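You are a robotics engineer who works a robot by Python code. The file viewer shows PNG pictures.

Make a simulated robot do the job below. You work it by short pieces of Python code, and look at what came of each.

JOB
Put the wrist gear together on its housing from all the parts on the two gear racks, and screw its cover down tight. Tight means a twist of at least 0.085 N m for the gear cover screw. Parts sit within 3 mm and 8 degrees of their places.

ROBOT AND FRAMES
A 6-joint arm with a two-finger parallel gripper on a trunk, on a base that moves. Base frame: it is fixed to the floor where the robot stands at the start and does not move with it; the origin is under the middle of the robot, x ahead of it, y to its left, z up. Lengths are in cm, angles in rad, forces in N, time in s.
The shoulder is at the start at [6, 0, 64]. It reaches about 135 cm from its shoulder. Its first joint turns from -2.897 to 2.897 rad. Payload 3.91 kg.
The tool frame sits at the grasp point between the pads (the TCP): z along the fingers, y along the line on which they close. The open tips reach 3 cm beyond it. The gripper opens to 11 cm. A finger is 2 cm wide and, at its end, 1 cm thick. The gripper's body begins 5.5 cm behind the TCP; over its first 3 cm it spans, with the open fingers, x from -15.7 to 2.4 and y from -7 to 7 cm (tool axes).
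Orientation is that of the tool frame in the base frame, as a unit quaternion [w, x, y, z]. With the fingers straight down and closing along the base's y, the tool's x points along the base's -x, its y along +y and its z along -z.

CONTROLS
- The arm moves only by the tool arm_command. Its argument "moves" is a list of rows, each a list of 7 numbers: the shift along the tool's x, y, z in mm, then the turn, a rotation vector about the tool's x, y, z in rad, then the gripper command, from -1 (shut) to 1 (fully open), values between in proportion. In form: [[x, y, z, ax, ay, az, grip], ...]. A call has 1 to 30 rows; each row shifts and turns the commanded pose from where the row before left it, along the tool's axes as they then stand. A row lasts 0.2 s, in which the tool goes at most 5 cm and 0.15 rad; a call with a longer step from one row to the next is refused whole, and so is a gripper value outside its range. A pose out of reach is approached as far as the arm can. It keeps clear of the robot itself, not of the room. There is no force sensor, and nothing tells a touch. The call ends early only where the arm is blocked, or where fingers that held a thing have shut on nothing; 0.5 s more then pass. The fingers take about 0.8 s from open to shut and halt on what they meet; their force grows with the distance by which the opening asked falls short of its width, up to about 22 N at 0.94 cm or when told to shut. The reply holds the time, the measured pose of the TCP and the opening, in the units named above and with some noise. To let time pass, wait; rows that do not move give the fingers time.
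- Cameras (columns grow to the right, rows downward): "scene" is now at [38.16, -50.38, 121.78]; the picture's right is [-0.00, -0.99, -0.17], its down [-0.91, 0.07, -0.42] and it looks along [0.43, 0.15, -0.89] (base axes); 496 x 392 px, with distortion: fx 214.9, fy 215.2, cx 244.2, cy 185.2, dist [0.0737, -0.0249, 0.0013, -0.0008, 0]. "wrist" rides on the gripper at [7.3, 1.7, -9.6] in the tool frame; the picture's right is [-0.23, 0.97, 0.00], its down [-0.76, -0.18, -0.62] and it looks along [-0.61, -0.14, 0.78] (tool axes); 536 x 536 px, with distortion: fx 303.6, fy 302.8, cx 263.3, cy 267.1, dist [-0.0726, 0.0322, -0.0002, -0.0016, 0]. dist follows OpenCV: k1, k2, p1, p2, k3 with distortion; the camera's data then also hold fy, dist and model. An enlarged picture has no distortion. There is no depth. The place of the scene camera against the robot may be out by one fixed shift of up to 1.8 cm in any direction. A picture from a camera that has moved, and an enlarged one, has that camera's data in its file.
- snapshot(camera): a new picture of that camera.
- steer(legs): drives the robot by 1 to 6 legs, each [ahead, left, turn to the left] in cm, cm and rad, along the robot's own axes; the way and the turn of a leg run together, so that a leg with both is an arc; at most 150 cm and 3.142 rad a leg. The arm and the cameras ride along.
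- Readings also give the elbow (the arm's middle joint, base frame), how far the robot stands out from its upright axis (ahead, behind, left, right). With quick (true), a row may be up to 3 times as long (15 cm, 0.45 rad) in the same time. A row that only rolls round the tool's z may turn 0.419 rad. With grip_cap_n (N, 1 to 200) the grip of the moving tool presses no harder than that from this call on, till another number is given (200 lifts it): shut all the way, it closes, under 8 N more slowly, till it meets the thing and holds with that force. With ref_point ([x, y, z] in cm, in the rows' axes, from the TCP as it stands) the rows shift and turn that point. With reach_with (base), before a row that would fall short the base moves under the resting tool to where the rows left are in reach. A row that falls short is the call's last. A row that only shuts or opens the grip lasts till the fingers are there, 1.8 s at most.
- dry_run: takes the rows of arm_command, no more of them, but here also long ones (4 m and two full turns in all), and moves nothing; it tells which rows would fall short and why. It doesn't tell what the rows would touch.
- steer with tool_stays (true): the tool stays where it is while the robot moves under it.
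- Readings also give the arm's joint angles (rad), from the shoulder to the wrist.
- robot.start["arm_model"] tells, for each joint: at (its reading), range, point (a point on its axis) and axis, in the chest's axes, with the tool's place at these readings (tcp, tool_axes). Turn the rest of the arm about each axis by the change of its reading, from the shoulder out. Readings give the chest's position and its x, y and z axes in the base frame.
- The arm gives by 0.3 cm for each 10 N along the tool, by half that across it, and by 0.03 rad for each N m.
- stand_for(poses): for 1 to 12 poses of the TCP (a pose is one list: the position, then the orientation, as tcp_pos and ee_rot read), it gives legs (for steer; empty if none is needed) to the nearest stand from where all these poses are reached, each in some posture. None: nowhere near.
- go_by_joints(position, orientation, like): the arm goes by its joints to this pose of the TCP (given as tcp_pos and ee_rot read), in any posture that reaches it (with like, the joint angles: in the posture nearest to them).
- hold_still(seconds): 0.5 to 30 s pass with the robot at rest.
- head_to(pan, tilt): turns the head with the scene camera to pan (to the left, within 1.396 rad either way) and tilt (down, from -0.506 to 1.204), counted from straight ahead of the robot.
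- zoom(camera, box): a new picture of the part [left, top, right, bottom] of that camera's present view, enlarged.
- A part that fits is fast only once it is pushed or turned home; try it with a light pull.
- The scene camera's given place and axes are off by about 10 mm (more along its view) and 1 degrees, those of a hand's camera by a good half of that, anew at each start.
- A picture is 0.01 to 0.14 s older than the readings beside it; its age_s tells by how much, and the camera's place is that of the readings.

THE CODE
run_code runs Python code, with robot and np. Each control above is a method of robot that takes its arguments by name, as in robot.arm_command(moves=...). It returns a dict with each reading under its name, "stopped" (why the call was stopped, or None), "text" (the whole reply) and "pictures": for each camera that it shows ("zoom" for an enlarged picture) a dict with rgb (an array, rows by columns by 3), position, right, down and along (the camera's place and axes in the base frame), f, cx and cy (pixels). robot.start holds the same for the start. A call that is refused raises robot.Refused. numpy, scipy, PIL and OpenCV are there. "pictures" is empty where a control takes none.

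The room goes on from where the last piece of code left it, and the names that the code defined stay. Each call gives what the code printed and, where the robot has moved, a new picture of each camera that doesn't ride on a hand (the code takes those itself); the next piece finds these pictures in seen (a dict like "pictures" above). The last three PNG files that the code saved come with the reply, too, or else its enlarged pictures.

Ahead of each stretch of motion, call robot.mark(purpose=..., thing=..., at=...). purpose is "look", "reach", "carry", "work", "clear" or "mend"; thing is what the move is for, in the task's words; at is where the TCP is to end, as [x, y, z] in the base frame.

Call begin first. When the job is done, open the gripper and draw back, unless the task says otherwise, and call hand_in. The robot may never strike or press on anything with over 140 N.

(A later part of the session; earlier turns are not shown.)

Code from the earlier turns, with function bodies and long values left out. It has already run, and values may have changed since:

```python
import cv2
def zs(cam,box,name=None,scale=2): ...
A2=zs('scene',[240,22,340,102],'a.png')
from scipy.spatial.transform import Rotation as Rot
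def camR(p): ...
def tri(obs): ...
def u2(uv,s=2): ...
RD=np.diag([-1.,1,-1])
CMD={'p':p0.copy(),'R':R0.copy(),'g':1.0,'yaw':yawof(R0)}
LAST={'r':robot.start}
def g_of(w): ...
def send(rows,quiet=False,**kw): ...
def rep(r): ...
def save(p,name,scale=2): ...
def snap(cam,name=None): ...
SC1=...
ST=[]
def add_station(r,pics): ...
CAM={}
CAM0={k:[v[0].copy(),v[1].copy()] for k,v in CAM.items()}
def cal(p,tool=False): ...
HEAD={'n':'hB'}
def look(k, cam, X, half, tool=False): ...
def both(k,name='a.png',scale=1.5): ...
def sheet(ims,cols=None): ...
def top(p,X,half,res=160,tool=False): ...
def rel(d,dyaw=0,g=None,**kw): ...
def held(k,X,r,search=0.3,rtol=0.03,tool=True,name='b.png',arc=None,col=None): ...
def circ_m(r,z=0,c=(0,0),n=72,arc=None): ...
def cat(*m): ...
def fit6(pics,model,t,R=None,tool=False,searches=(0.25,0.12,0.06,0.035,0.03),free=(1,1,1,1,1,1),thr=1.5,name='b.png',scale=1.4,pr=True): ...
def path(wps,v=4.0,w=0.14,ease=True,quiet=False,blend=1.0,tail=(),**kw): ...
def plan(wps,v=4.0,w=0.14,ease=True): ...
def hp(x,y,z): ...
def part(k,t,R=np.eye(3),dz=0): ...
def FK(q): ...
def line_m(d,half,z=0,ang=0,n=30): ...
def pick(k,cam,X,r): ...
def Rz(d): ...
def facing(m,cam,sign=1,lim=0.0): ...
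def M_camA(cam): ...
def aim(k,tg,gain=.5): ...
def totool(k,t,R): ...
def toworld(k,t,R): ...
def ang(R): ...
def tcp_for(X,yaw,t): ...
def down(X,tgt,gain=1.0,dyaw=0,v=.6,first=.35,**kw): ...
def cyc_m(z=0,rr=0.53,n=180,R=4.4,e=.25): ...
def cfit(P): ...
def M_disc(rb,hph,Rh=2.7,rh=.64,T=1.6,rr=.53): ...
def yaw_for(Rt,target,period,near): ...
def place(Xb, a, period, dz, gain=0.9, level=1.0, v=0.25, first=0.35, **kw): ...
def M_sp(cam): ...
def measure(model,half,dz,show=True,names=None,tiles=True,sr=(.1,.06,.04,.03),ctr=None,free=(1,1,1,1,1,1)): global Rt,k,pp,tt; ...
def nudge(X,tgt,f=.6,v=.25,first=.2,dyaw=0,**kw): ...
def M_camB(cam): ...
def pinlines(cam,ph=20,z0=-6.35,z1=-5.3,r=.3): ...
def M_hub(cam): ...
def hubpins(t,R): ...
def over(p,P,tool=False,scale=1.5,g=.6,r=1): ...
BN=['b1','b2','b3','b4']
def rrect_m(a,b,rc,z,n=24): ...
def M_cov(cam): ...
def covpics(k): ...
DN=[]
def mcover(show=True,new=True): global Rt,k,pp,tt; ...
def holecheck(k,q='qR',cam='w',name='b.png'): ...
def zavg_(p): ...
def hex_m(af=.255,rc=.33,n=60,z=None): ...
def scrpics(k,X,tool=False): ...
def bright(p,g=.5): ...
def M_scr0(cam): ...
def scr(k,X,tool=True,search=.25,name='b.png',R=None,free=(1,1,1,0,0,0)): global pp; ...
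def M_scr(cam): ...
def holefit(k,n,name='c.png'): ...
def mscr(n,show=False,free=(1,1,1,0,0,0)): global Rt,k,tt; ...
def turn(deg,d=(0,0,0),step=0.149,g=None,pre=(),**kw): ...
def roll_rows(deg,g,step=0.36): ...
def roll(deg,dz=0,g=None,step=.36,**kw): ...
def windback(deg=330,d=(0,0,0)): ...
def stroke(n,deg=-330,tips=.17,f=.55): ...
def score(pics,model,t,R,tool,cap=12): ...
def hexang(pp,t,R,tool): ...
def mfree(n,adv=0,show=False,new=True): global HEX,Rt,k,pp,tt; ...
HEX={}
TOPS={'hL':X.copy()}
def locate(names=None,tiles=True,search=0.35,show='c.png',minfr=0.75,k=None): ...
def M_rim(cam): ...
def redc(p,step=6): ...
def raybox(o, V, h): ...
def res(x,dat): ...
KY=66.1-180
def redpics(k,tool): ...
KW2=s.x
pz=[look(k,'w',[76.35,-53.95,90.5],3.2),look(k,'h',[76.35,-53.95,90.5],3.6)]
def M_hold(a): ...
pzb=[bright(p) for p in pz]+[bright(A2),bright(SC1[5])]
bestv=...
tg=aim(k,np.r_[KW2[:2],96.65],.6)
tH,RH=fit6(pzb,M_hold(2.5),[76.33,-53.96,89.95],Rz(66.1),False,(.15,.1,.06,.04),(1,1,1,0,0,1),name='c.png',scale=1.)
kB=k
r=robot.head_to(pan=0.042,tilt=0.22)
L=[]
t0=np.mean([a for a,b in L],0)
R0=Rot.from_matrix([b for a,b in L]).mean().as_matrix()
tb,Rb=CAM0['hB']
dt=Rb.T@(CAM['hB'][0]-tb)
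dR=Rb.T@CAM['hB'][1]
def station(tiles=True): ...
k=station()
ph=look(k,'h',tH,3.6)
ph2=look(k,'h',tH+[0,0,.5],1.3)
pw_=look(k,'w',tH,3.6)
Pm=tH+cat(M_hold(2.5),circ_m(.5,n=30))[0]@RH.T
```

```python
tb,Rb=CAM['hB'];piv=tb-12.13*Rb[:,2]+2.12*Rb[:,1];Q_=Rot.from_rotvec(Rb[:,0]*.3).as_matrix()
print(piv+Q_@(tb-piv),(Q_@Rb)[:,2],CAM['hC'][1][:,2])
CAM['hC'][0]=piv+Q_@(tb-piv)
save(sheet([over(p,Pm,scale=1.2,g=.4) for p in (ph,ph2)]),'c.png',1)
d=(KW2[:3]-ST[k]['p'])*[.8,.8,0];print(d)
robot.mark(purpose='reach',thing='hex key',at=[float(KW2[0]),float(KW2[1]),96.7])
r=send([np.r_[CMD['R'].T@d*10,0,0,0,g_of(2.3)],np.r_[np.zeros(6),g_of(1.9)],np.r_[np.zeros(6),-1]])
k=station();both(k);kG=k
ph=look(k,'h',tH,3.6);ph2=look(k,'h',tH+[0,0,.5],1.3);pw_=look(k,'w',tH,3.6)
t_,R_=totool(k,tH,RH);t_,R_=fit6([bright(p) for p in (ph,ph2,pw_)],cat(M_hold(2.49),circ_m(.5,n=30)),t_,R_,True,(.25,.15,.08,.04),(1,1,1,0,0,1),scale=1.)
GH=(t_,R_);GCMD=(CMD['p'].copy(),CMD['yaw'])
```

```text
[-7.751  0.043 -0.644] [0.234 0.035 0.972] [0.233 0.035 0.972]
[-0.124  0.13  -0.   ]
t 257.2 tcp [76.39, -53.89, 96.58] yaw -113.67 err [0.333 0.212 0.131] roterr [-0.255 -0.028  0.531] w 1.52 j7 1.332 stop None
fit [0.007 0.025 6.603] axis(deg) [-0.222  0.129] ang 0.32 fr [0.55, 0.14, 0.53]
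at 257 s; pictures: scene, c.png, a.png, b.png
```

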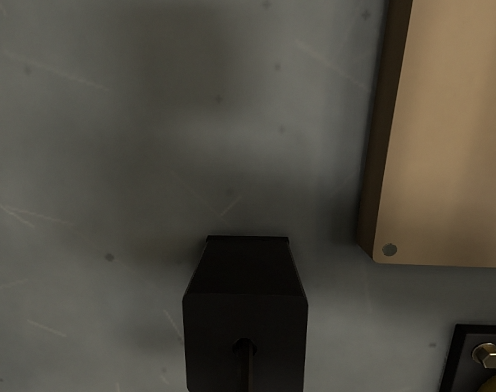

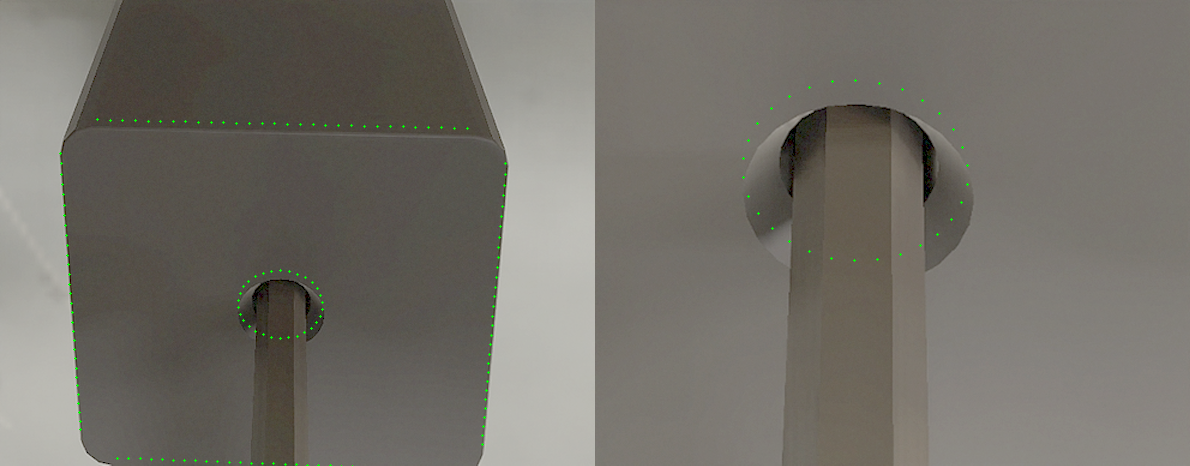

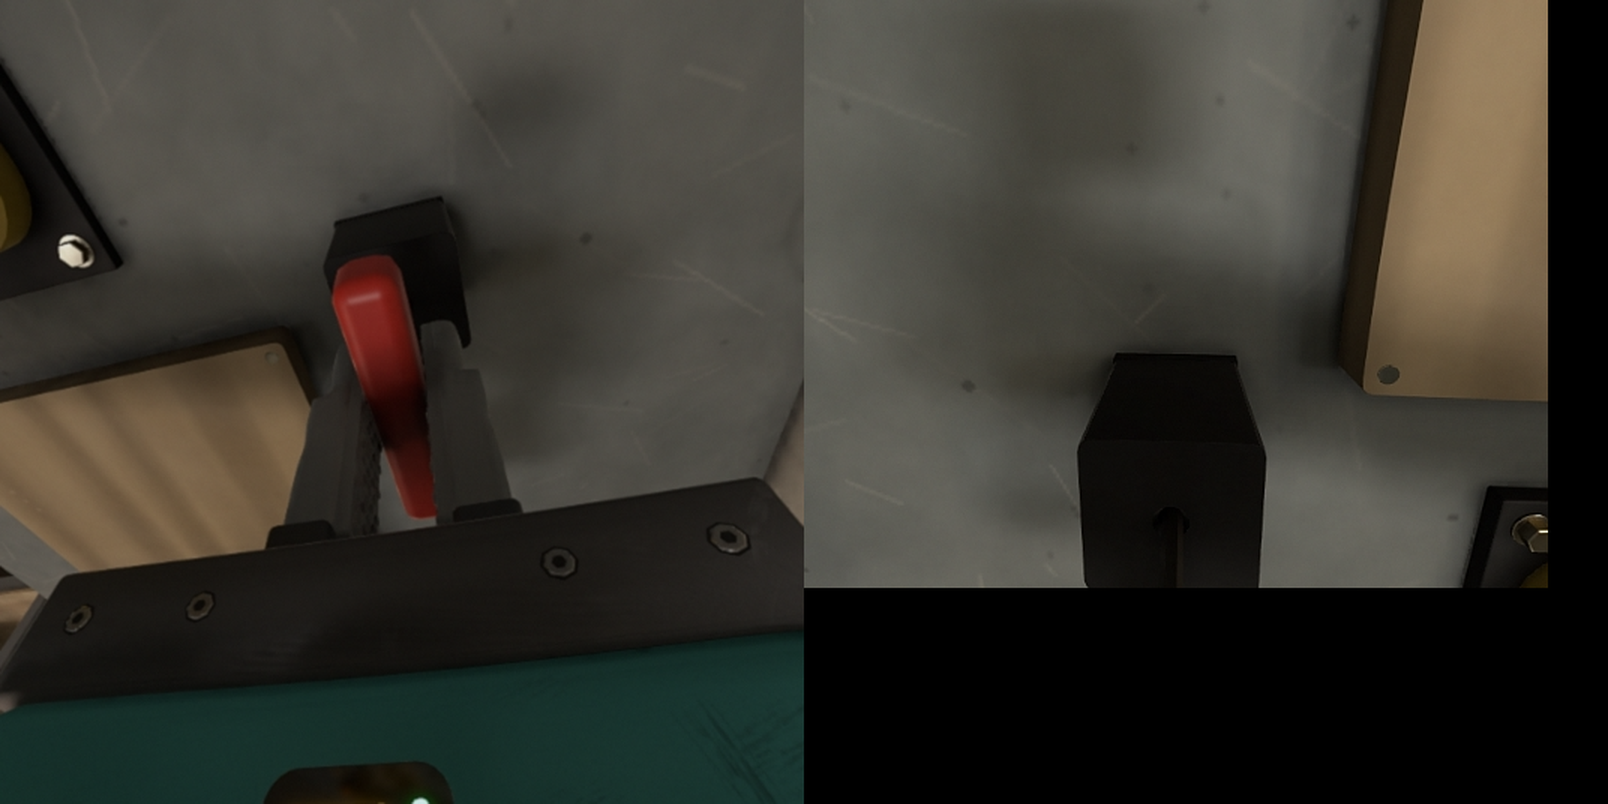

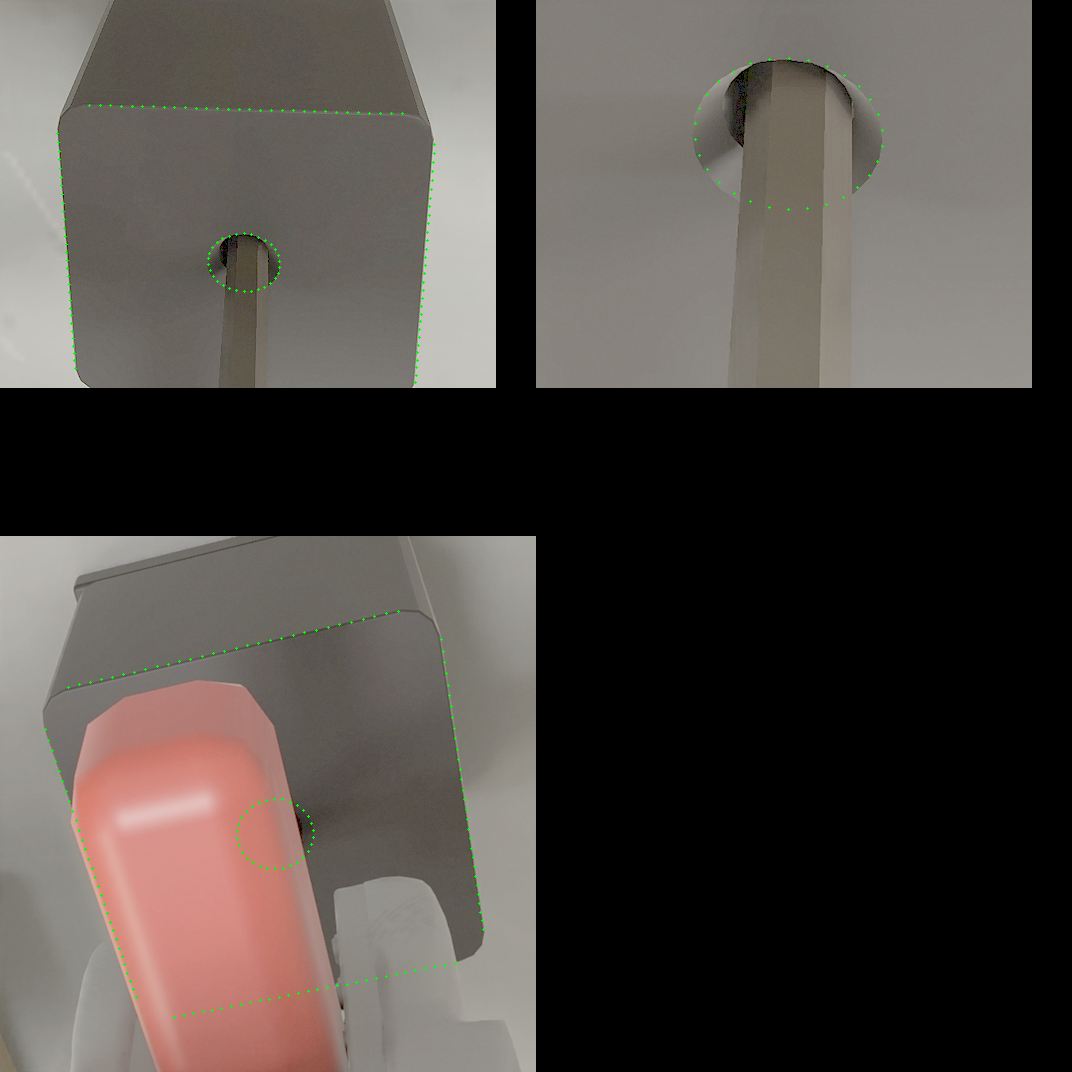

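```python
c=CMD['p'].copy()
tg=np.r_[TOPS['hR'][:2],106.0]-np.array([.06,.07,.17])
robot.mark(purpose='carry',thing='hex key',at=[float(TOPS['hR'][0]),float(TOPS['hR'][1]),104.3])
r=path([(c+[0,0,5.8],None,None)],v=1.3,quiet=True)
k=station();both(k,'c.png');kL=k
pl=[look(k,'h',[0,0,10.6],2.2,True),look(k,'w',[0,0,10.6],2.2,True)];save(sheet([bright(p,.4) for p in pl]),'b.png',1.5);rep(r)
```

```text
t 259.1 tcp [76.24, -53.86, 102.37] yaw -113.67 err [0.183 0.242 0.121] roterr [-0.255 -0.028  0.531] w 1.52 j7 1.332 stop None
at 259 s; pictures: scene, c.png, b.png
```

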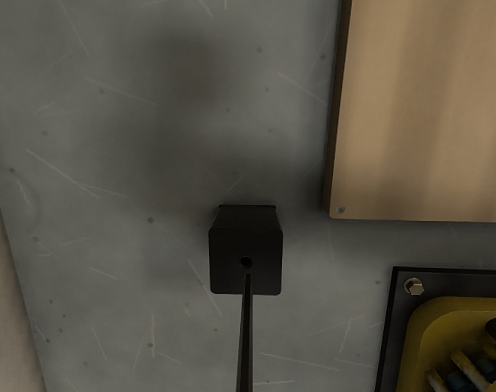

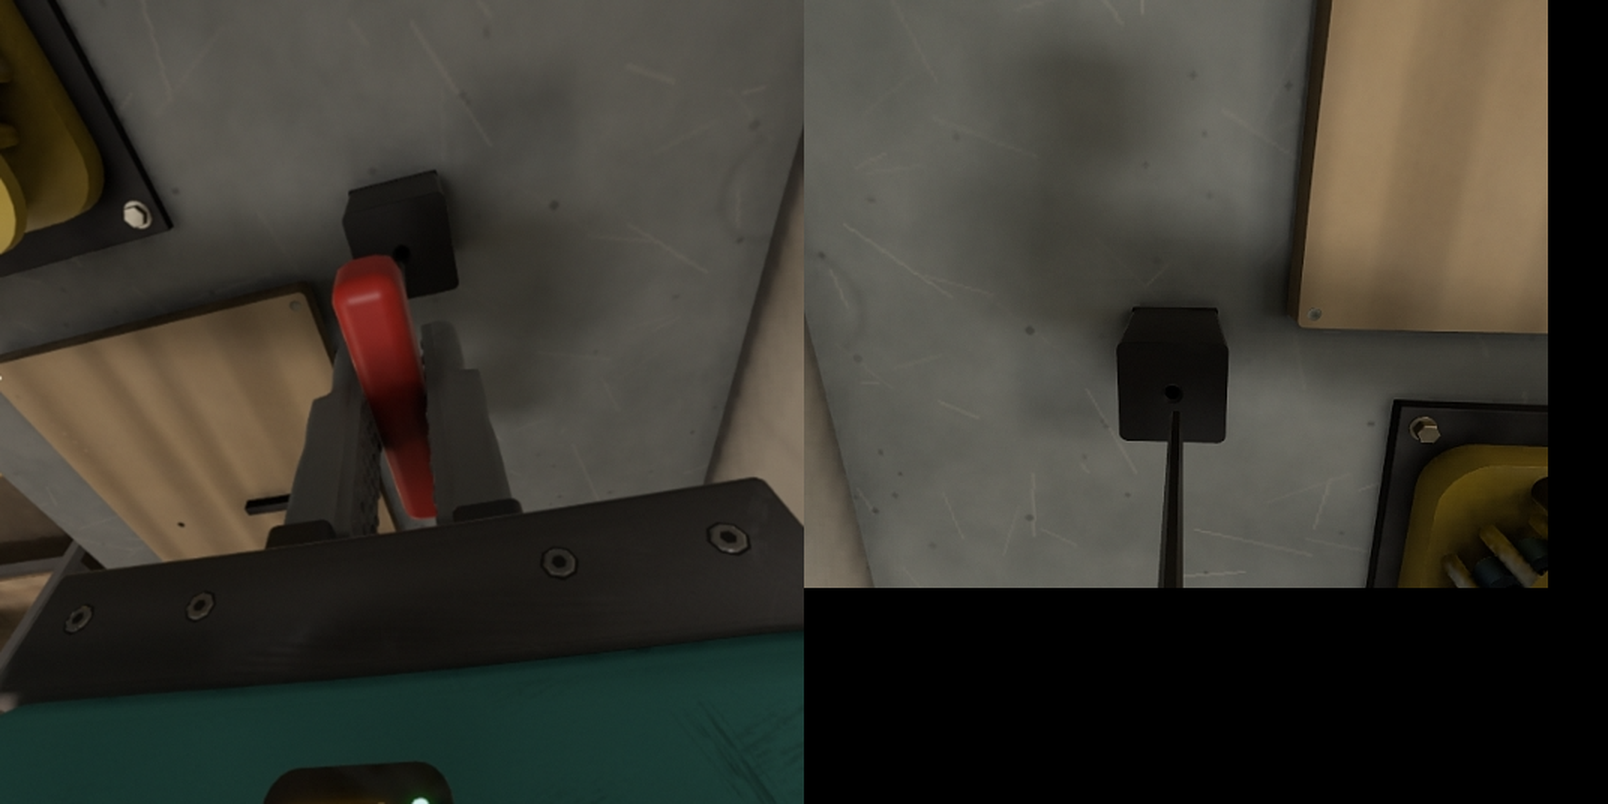

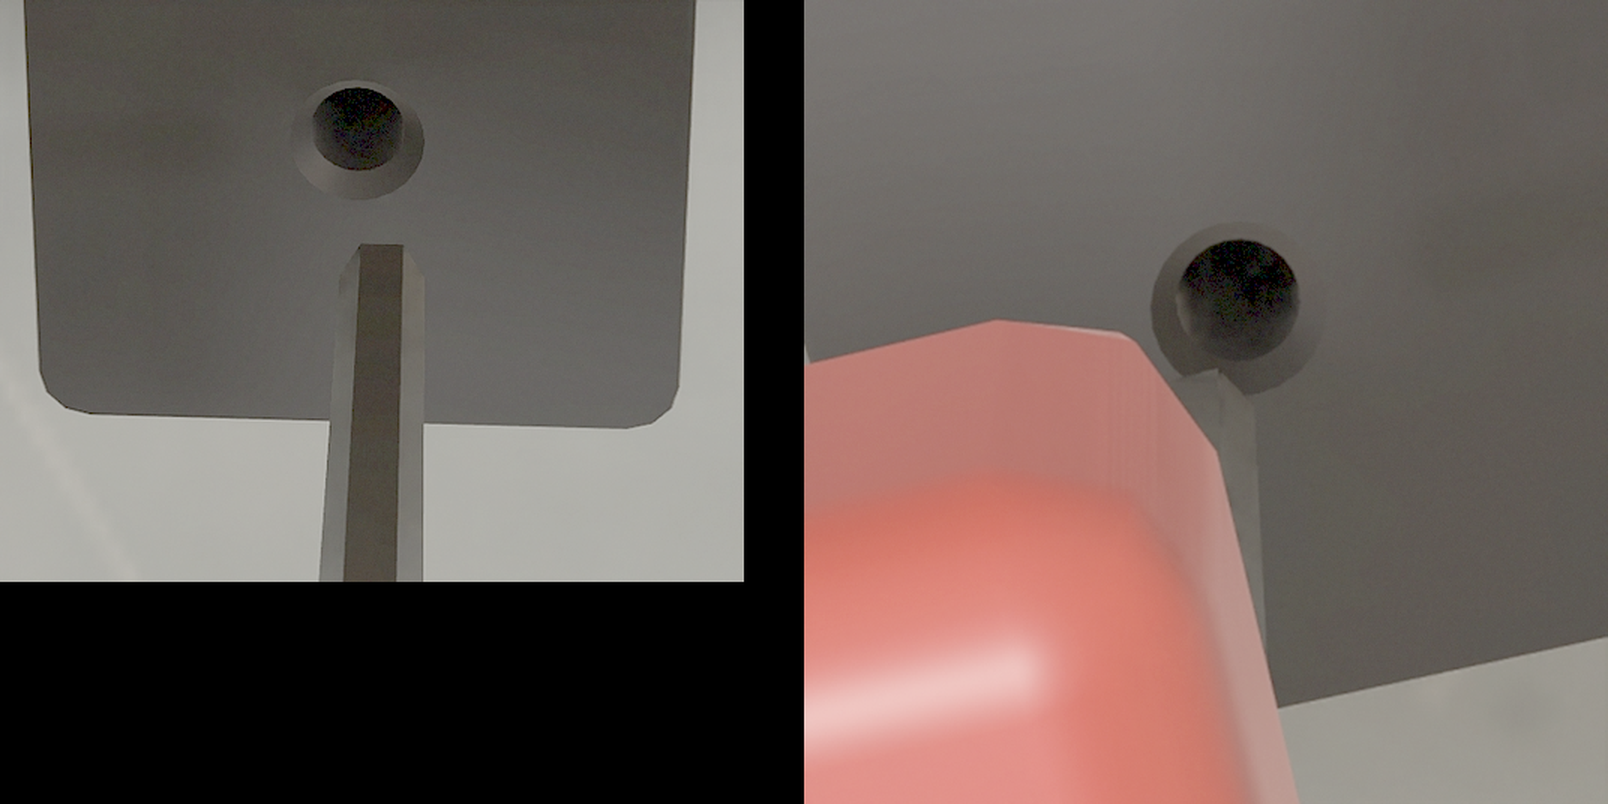

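```python
def shifted(c,d): q=dict(c);q['position']=np.array(c['position'])-np.array(d);return q
kt,e=tri([(shifted(cal(pl[0],True),[-.25,0,0]),u2([383,244],1.5)),(shifted(cal(pl[1],True),[.25,.144,0]),u2([1219-804,370],1.5))]);print(kt,e)
hh=held(k,[0,0,12.6],.35,.4,.03,True,'c.png');print(hh)
k=locate(BN,show=None,search=.5,minfr=.75,k=k)
print(toworld(k,hh,RD)[0],tH)
```

```text
[-0.034 -0.049 10.874] [0.006273564846348179, 0.00627356484634814]
centre [-0.042  0.167 12.585] miss 0.001 r [0.355, 0.354] fr [0.89, 0.84]
[-0.042  0.167 12.585]
st 93 [-0.059  0.067 -0.025] [0.045 0.023 0.01 ] vs cmd [0.124 0.31  0.096] n 2 rms 0.98
pose [ 76.181 -53.793 102.345] yaw -113.66 tilt [ 0.006 -0.209]
[ 76.319 -53.944  89.76 ] [ 76.36  -53.984  89.92 ]
at 259 s; pictures: c.png
```

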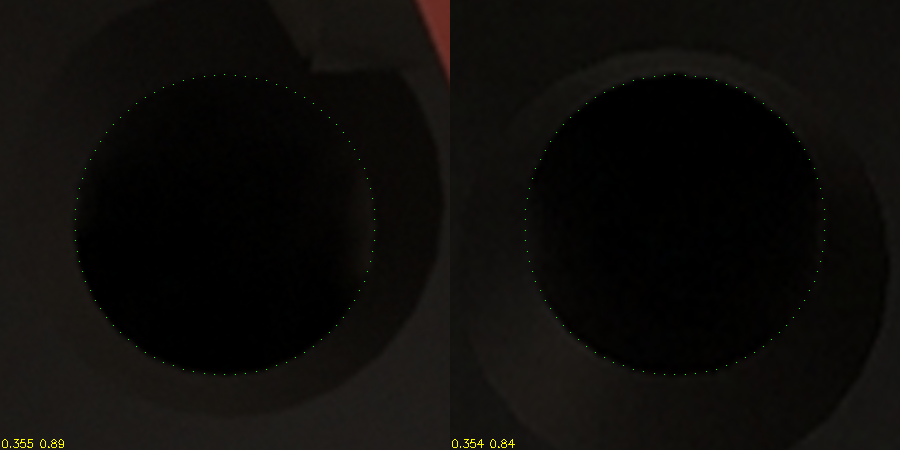

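```python
c=CMD['p'].copy();Y=HEX['hR']+60-.45
tg=tcp_for(TOPS['hR']+[0,-.015,1.2],Y,kt)-np.array([.07,.06,.13])
robot.mark(purpose='carry',thing='hex key',at=[float(TOPS['hR'][0]),float(TOPS['hR'][1]),103.85])
r=path([(c+[-3,2.7,3.0],KY+40,None),(tg+[1.5,-1.4,1.0],Y-22,None),(tg,Y,None)],v=3.0,w=.147)
k=locate(BN+DN,show='c.png',search=.4,minfr=.8);both(k)
pl=[look(k,'h',kt+[0,0,.6],1.5,True),look(k,'w',kt+[0,0,.6],1.5,True)];save(sheet([bright(p,.5) for p in pl]),'b.png',1.5)
```

```text
t 265.0 tcp [60.75, -39.96, 105.52] yaw 94.62 err [0.136 0.012 0.267] roterr [-0.084  0.078  0.575] w 1.52 j7 -2.281 stop None
st 94 [-0.004  0.185  0.032] [-0.277  0.153  0.013] vs cmd [0.132 0.196 0.299] n 11 rms 0.60
pose [ 60.746 -39.775 105.552] yaw 94.63 tilt [-0.231 -0.361]
at 265 s; pictures: scene, c.png, a.png, b.png
```

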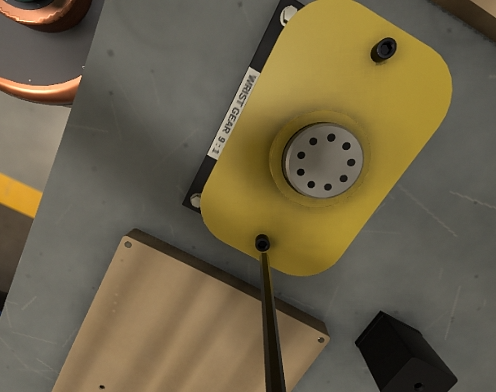

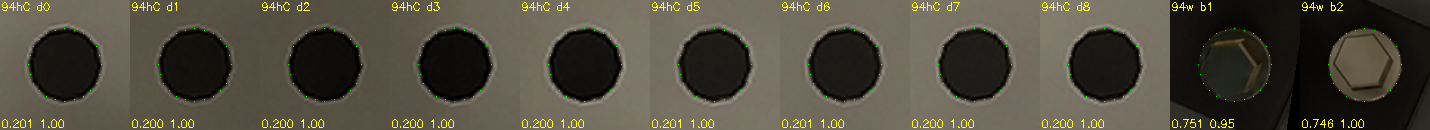

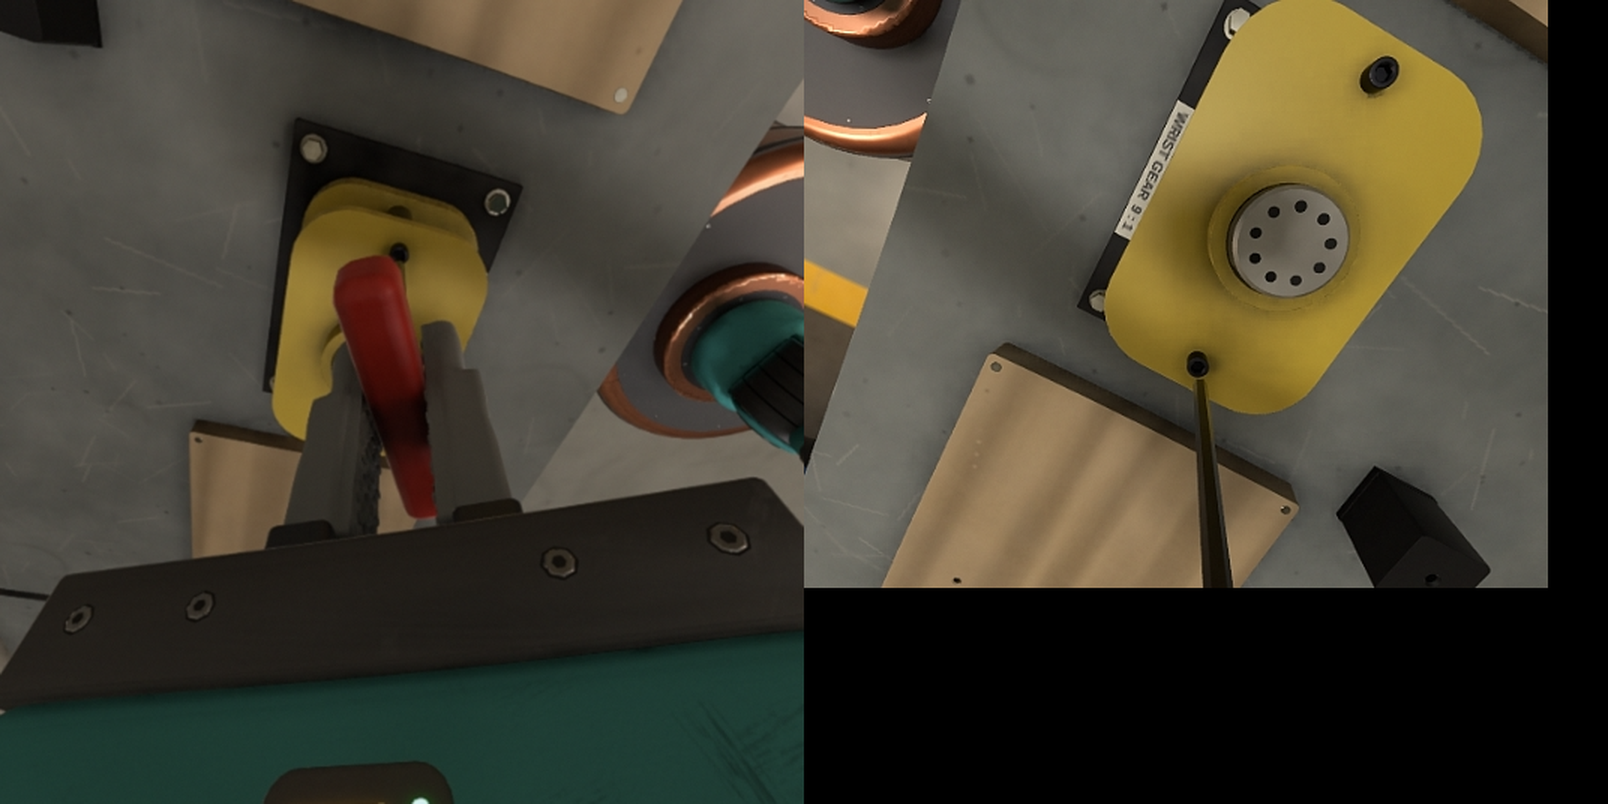

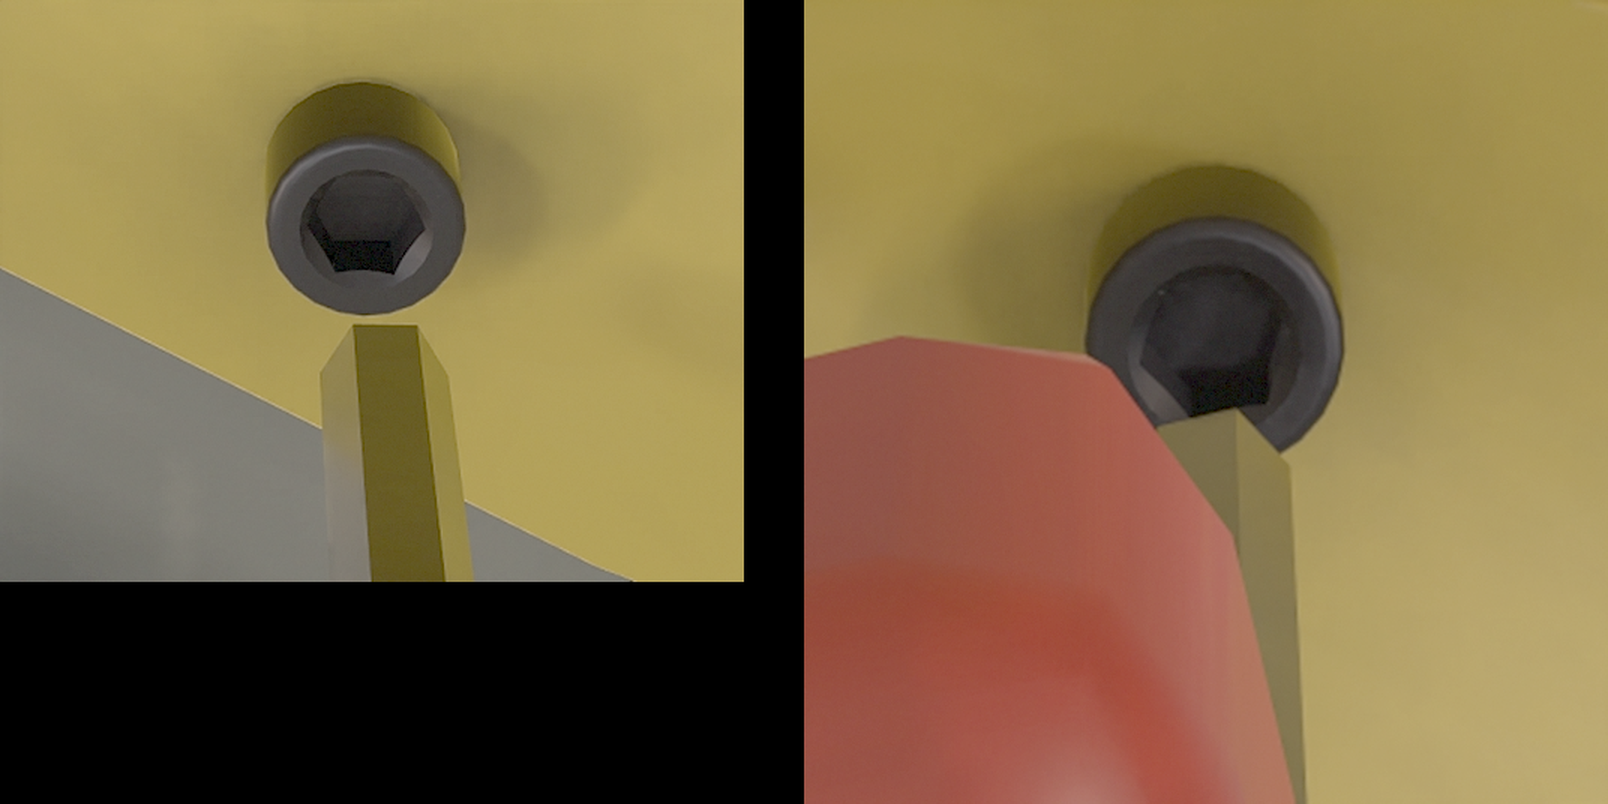

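```python
_mk=cat(*[line_m(.248,.12,0,a,12) for a in range(0,360,60)])
def M_key(cam):
    P,N=facing(_mk,cam,1,.02)
    if cam[2]>15: i=(RD@P.T)[1]>-.06;P,N=P[i],N[i]
    return P,N
def M_head(cam):
    a=np.degrees(np.arctan2(cam[1],cam[0]))
    P,N=M_scr0(cam);d=(np.degrees(np.arctan2(P[:,1],P[:,0]))-a+180)%360-180
    return P,N
def mkey(n,new=True,tip=True,S0=None,hexa=False):
    global k,kt,st_,pl
    if new:
        k=locate(BN+DN,show=None,search=.4,minfr=.8)
        pl=[look(k,'h',kt+[0,0,.3],1.3,True),look(k,'w',kt+[0,0,.3],1.3,True)]
    pb=[bright(p) for p in pl]
    if tip: kt,_=fit6(pb,M_key,kt,RD,True,(.08,.04,.02,.015),(1,1,1,0,0,0),name=None)
    t0=totool(k,TOPS[n],np.eye(3))[0] if S0 is None else S0
    c=[t0+[a,b,z] for a in np.arange(-.12,.121,.02) for b in np.arange(-.1,.101,.02) for z in np.arange(-.16,.161,.04)]
    t0=c[int(np.argmax([score(pb,M_scr0,q,RD,True) for q in c]))]
    st_,_=fit6(pb,M_scr0,t0,RD,True,(.03,.02,.015),(1,1,1,0,0,0),name=None)
    a=hexang(pb,st_,RD,True) if hexa else 0
    ims=[]
    for p in pl:
        cp=cal(p,True)['position']
        ims.append(over(p,np.vstack([kt+M_key(RD.T@(cp-kt))[0]@RD.T,st_+M_scr0(RD.T@(cp-st_))[0]@RD.T]+([st_+hex_m()[0]@(RD@Rz(a)).T] if hexa else [])),True,1.5,.5))
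    save(sheet(ims),'b.png',1)
    D=ST[k]['R']@(kt-st_);print('tip - socket (world)',D,'socket world',toworld(k,st_,RD)[0],'hex in tool',a);return D
D=mkey('hR',new=False,hexa=True)
```

```text
fit [-0.027 -0.039 10.888] axis(deg) [-0. -0.] ang 180.00 fr [0.94, 1.0]
fit [-0.02  -0.024 12.191] axis(deg) [-0. -0.] ang 180.00 fr [0.92, 0.74]
tip - socket (world) [0.02  0.016 1.303] socket world [ 60.719 -39.83   93.362] hex in tool 0.0
at 265 s; pictures: b.png
```

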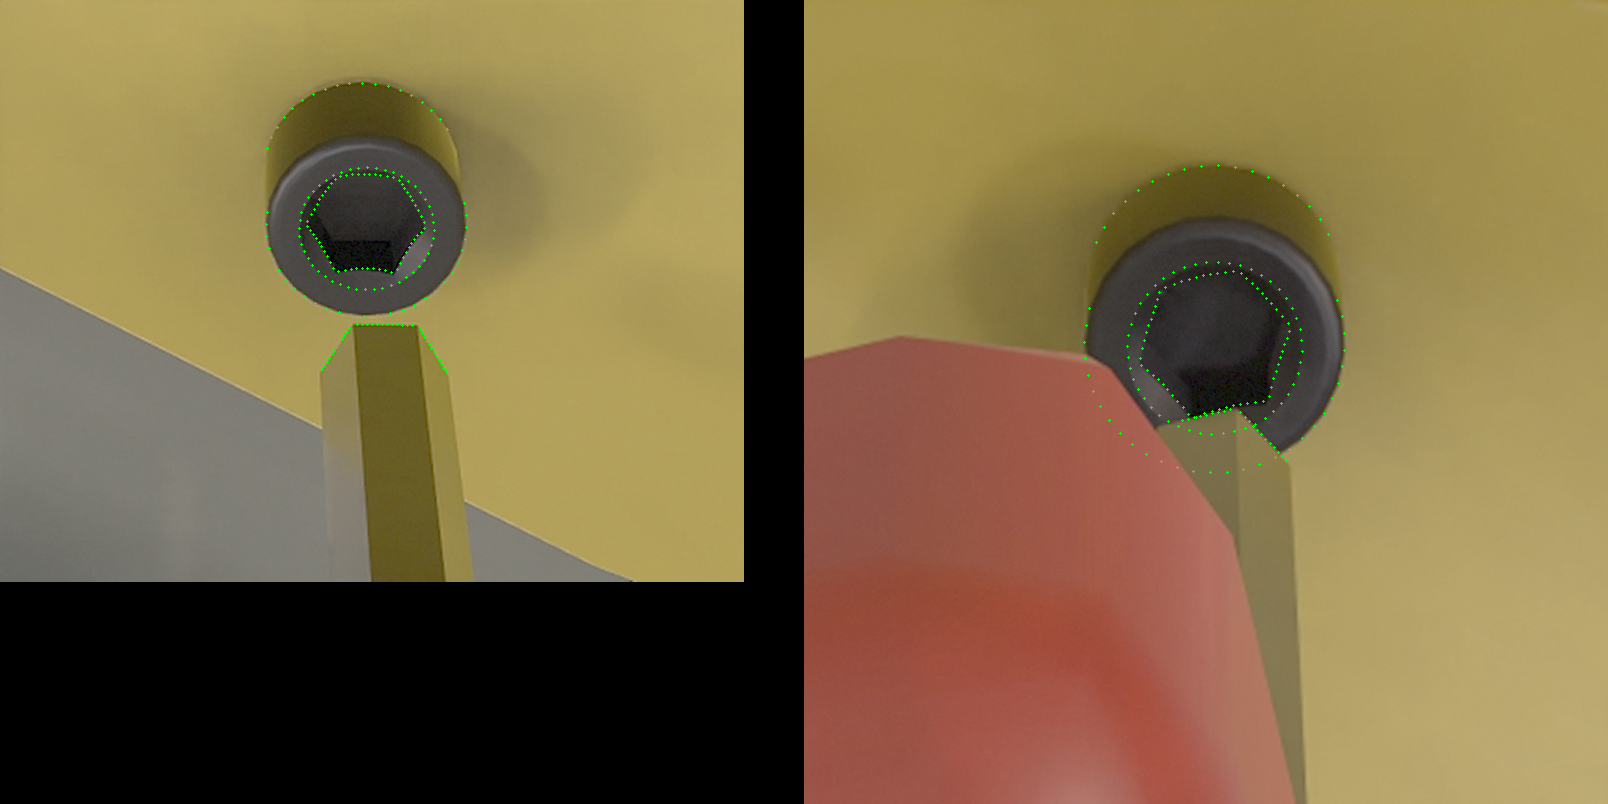

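```python
TOPS['hR']=toworld(k,st_,RD)[0]
r=rel([0,.02,-1.1],v=.35)
D=mkey('hR')
```

```text
t 266.4 tcp [60.85, -39.96, 104.41] yaw 94.62 err [ 0.236 -0.008  0.257] roterr [-0.084  0.078  0.575] w 1.52 j7 -2.279 stop None
st 95 [-0.014  0.177  0.017] [-0.256  0.17  -0.02 ] vs cmd [0.222 0.169 0.274] n 11 rms 0.60
pose [ 60.836 -39.783 104.427] yaw 94.60 tilt [-0.248 -0.34 ]
fit [-0.027 -0.036 10.887] axis(deg) [0. 0.] ang -180.00 fr [1.0, 1.0]
fit [-0.018  0.065 11.065] axis(deg) [-0. -0.] ang 180.00 fr [0.77, 0.66]
tip - socket (world) [0.101 0.018 0.178] socket world [ 60.721 -39.836  93.362] hex in tool 0
at 266 s; pictures: scene, b.png
```

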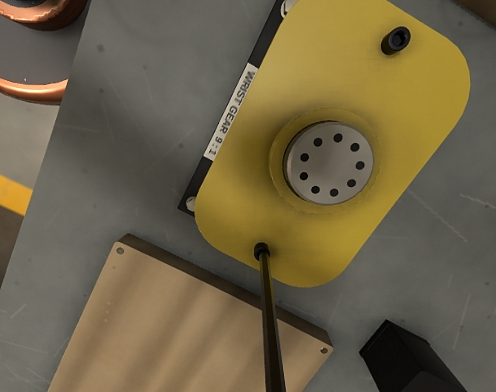

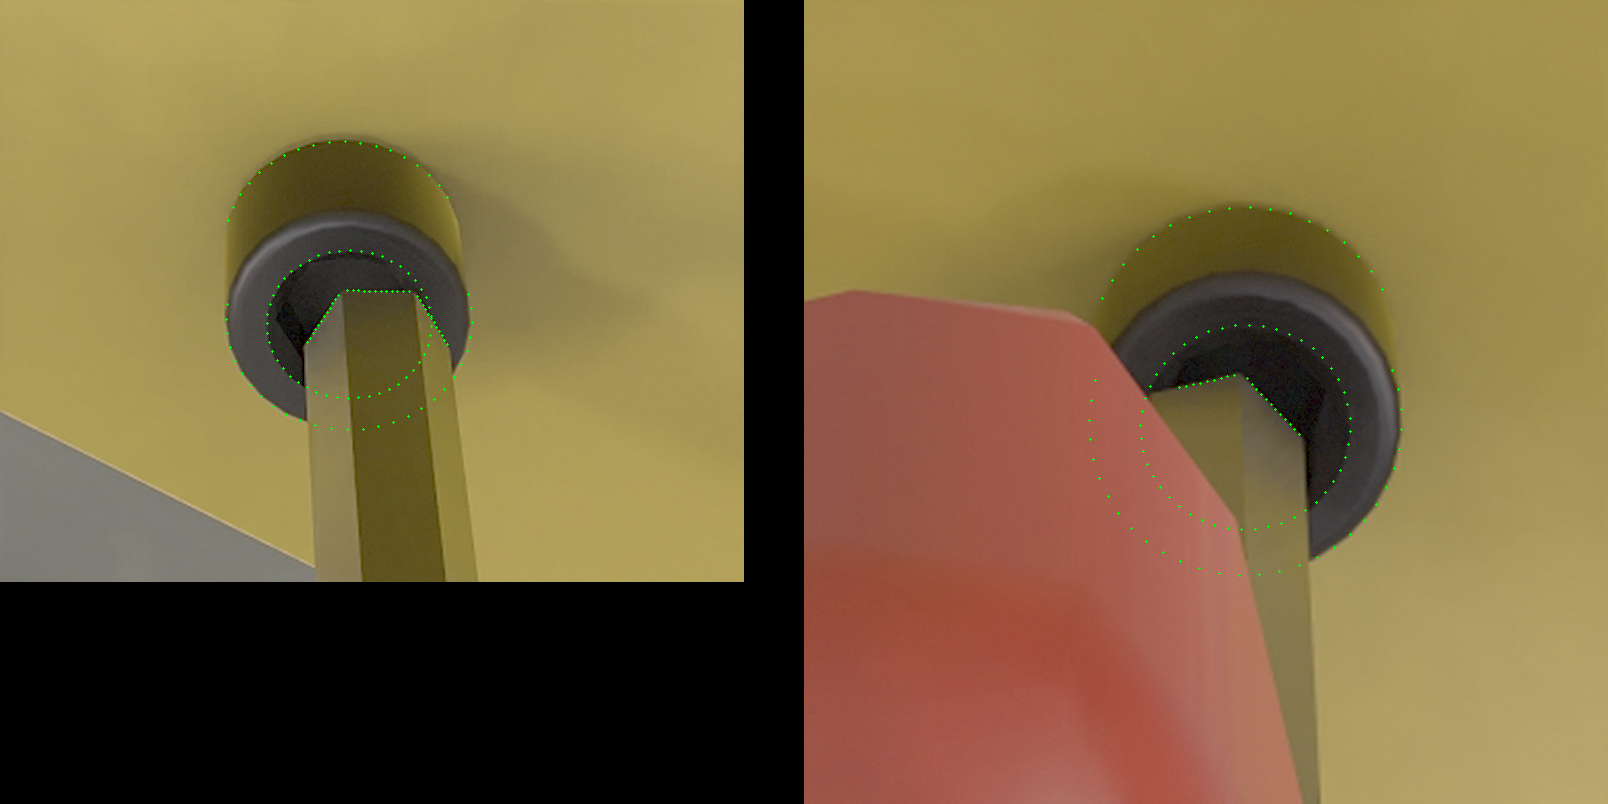

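```python
r=rel([-.07,-.01,-.1],v=.2)
D=mkey('hR')
```

```text
t 266.9 tcp [60.74, -40.07, 104.34] yaw 94.62 err [ 0.196 -0.108  0.287] roterr [ 0.246 -0.072  0.575] w 1.52 j7 -2.283 stop None
st 96 [-0.009  0.181 -0.055] [-0.441  0.245 -0.03 ] vs cmd [0.187 0.072 0.232] n 11 rms 0.66
pose [ 60.731 -39.889 104.285] yaw 94.59 tilt [-0.173 -0.195]
fit [-0.029 -0.034 10.884] axis(deg) [-0. -0.] ang 180.00 fr [1.0, 1.0]
fit [-0.086 -0.028 10.93 ] axis(deg) [ 0. -0.] ang -180.00 fr [0.83, 0.52]
tip - socket (world) [ 0.011 -0.056  0.047] socket world [ 60.719 -39.839  93.355] hex in tool 0
at 267 s; pictures: scene, b.png
```

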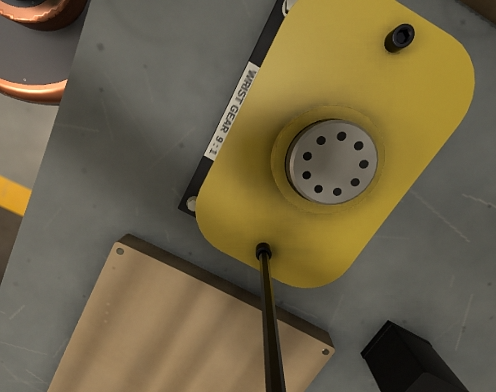

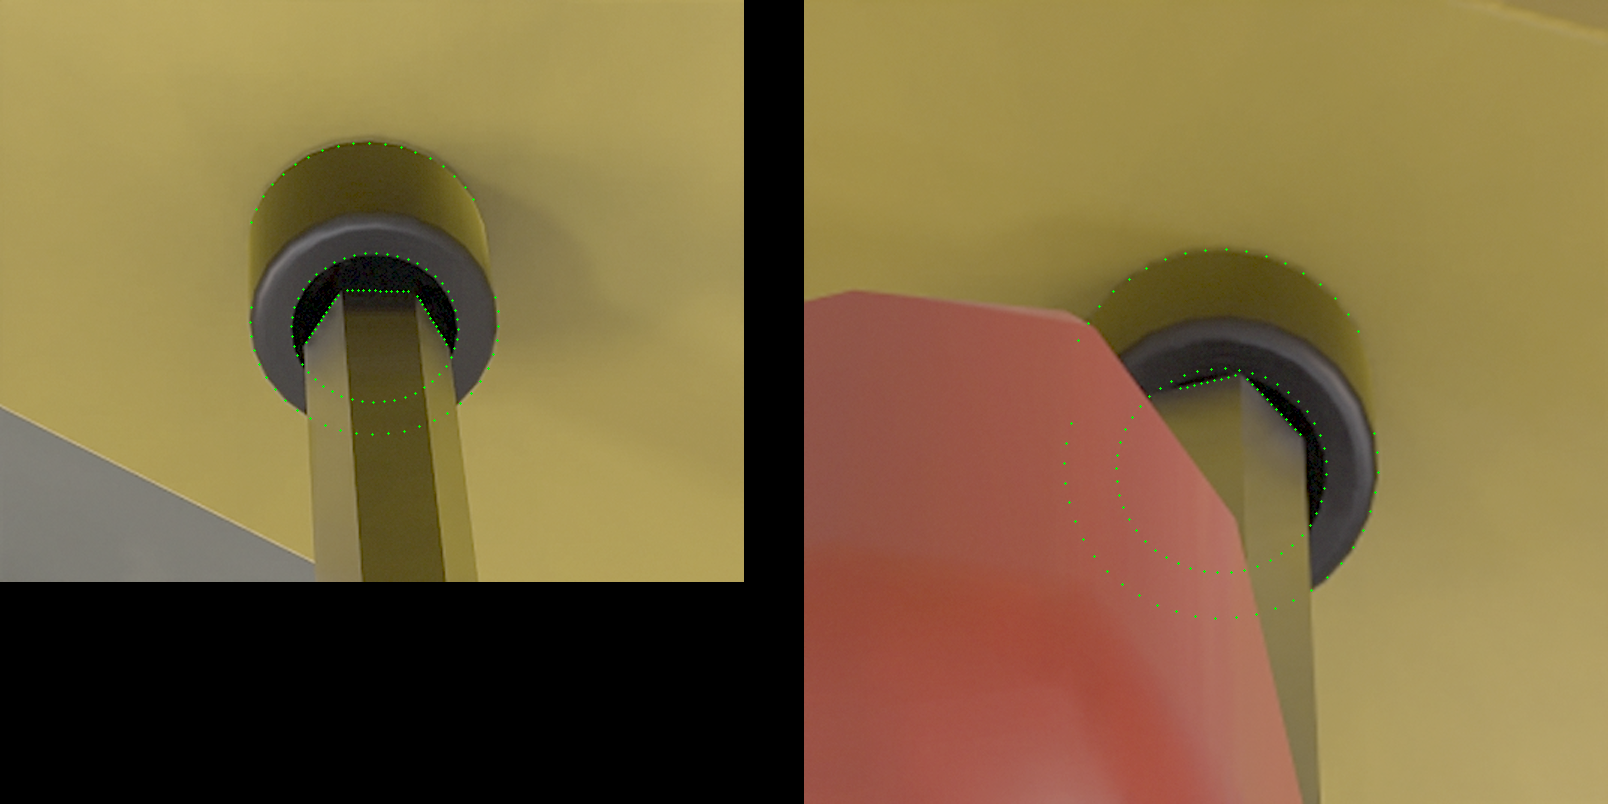

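```python
c=CMD['p'].copy()
r=path([(c+[-.003,.038,-.04],None,None),(c+[-.003,.038,-.48],None,None)],v=.12)
D=mkey('hR',tip=False)
```

```text
t 268.4 tcp [60.82, -39.85, 104.12] yaw 94.46 err [0.279 0.074 0.547] roterr [-0.414  0.229  0.413] w 1.52 j7 -2.278 stop None
st 97 [-0.072  0.13   0.082] [-0.32   0.088  0.124] vs cmd [0.207 0.204 0.628] n 11 rms 0.56
pose [ 60.748 -39.72  104.202] yaw 94.58 tilt [-0.314 -0.735]
fit [-0.019 -0.034 10.839] axis(deg) [-0. -0.] ang 180.00 fr [0.78, 0.53]
tip - socket (world) [-0.001  0.009 -0.045] socket world [ 60.722 -39.837  93.363] hex in tool 0
at 268 s; pictures: scene, b.png
```

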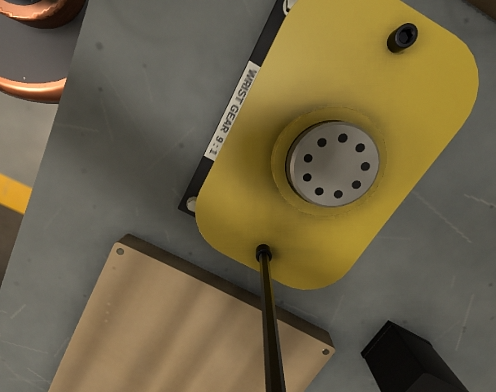

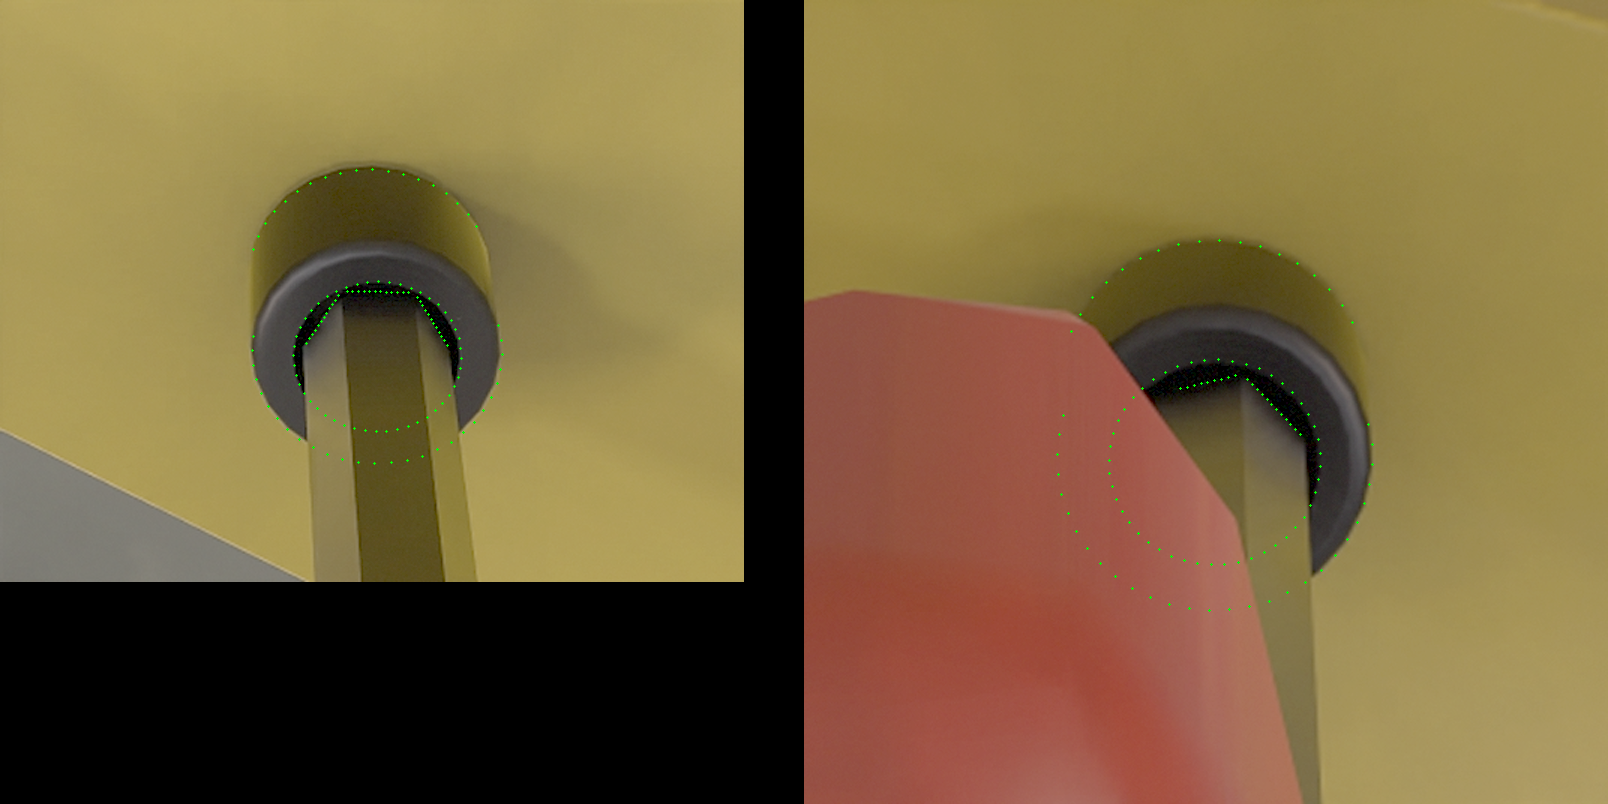

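```python
p94=[bright(p) for p in ST[94]['pics'][-2:]]
t_,R_=fit6(p94,M_key,kt,RD,True,(.03,.02,.012),(1,1,1,0,0,1),name=None)
for af in (.25,.255,.26,.265):
    m=hex_m(af);f=lambda cam:facing(m,cam,-1,0.05)
    t_,R_=fit6(p94[:1],f,[-.02,-.024,12.191],RD,True,(.03,.02,.012),(1,1,0,0,0,1),name=None)
    print(af,score(p94[:1],f,t_,R_,True))
ims=[top(bright(p94[0],.8),[-.02,-.024,12.191+.06],.45,600,True),top(p94[0],kt,.45,600,True),top(bright(pl[0],.35),kt,.45,600,True)]
for im in ims:
    th=np.radians(np.arange(0,360,60));pts=np.c_[299.5+np.cos(th)*.289/.45*300,299.5+np.sin(th)*.289/.45*300]
    for q in pts: cv2.circle(im,tuple(int(round(v)) for v in q),2,(0,255,0),-1)
save(sheet(ims),'a.png',1)
```

```text
fit [-0.027 -0.039 10.887] axis(deg) [ 0. -0.] ang -179.85 fr [0.94, 1.0]
fit [-0.003 -0.025 12.191] axis(deg) [0. 0.] ang -179.37 fr [1.0]
0.25 11.760129326060907
fit [-0.012 -0.025 12.191] axis(deg) [-0. -0.] ang -179.05 fr [1.0]
0.255 11.687016534194793
fit [-0.021 -0.024 12.191] axis(deg) [-0. -0.] ang -178.99 fr [1.0]
0.26 11.627151644755907
fit [-0.031 -0.024 12.191] axis(deg) [-0. -0.] ang -179.03 fr [0.97]
0.265 11.41211793959339
at 268 s; pictures: a.png
```

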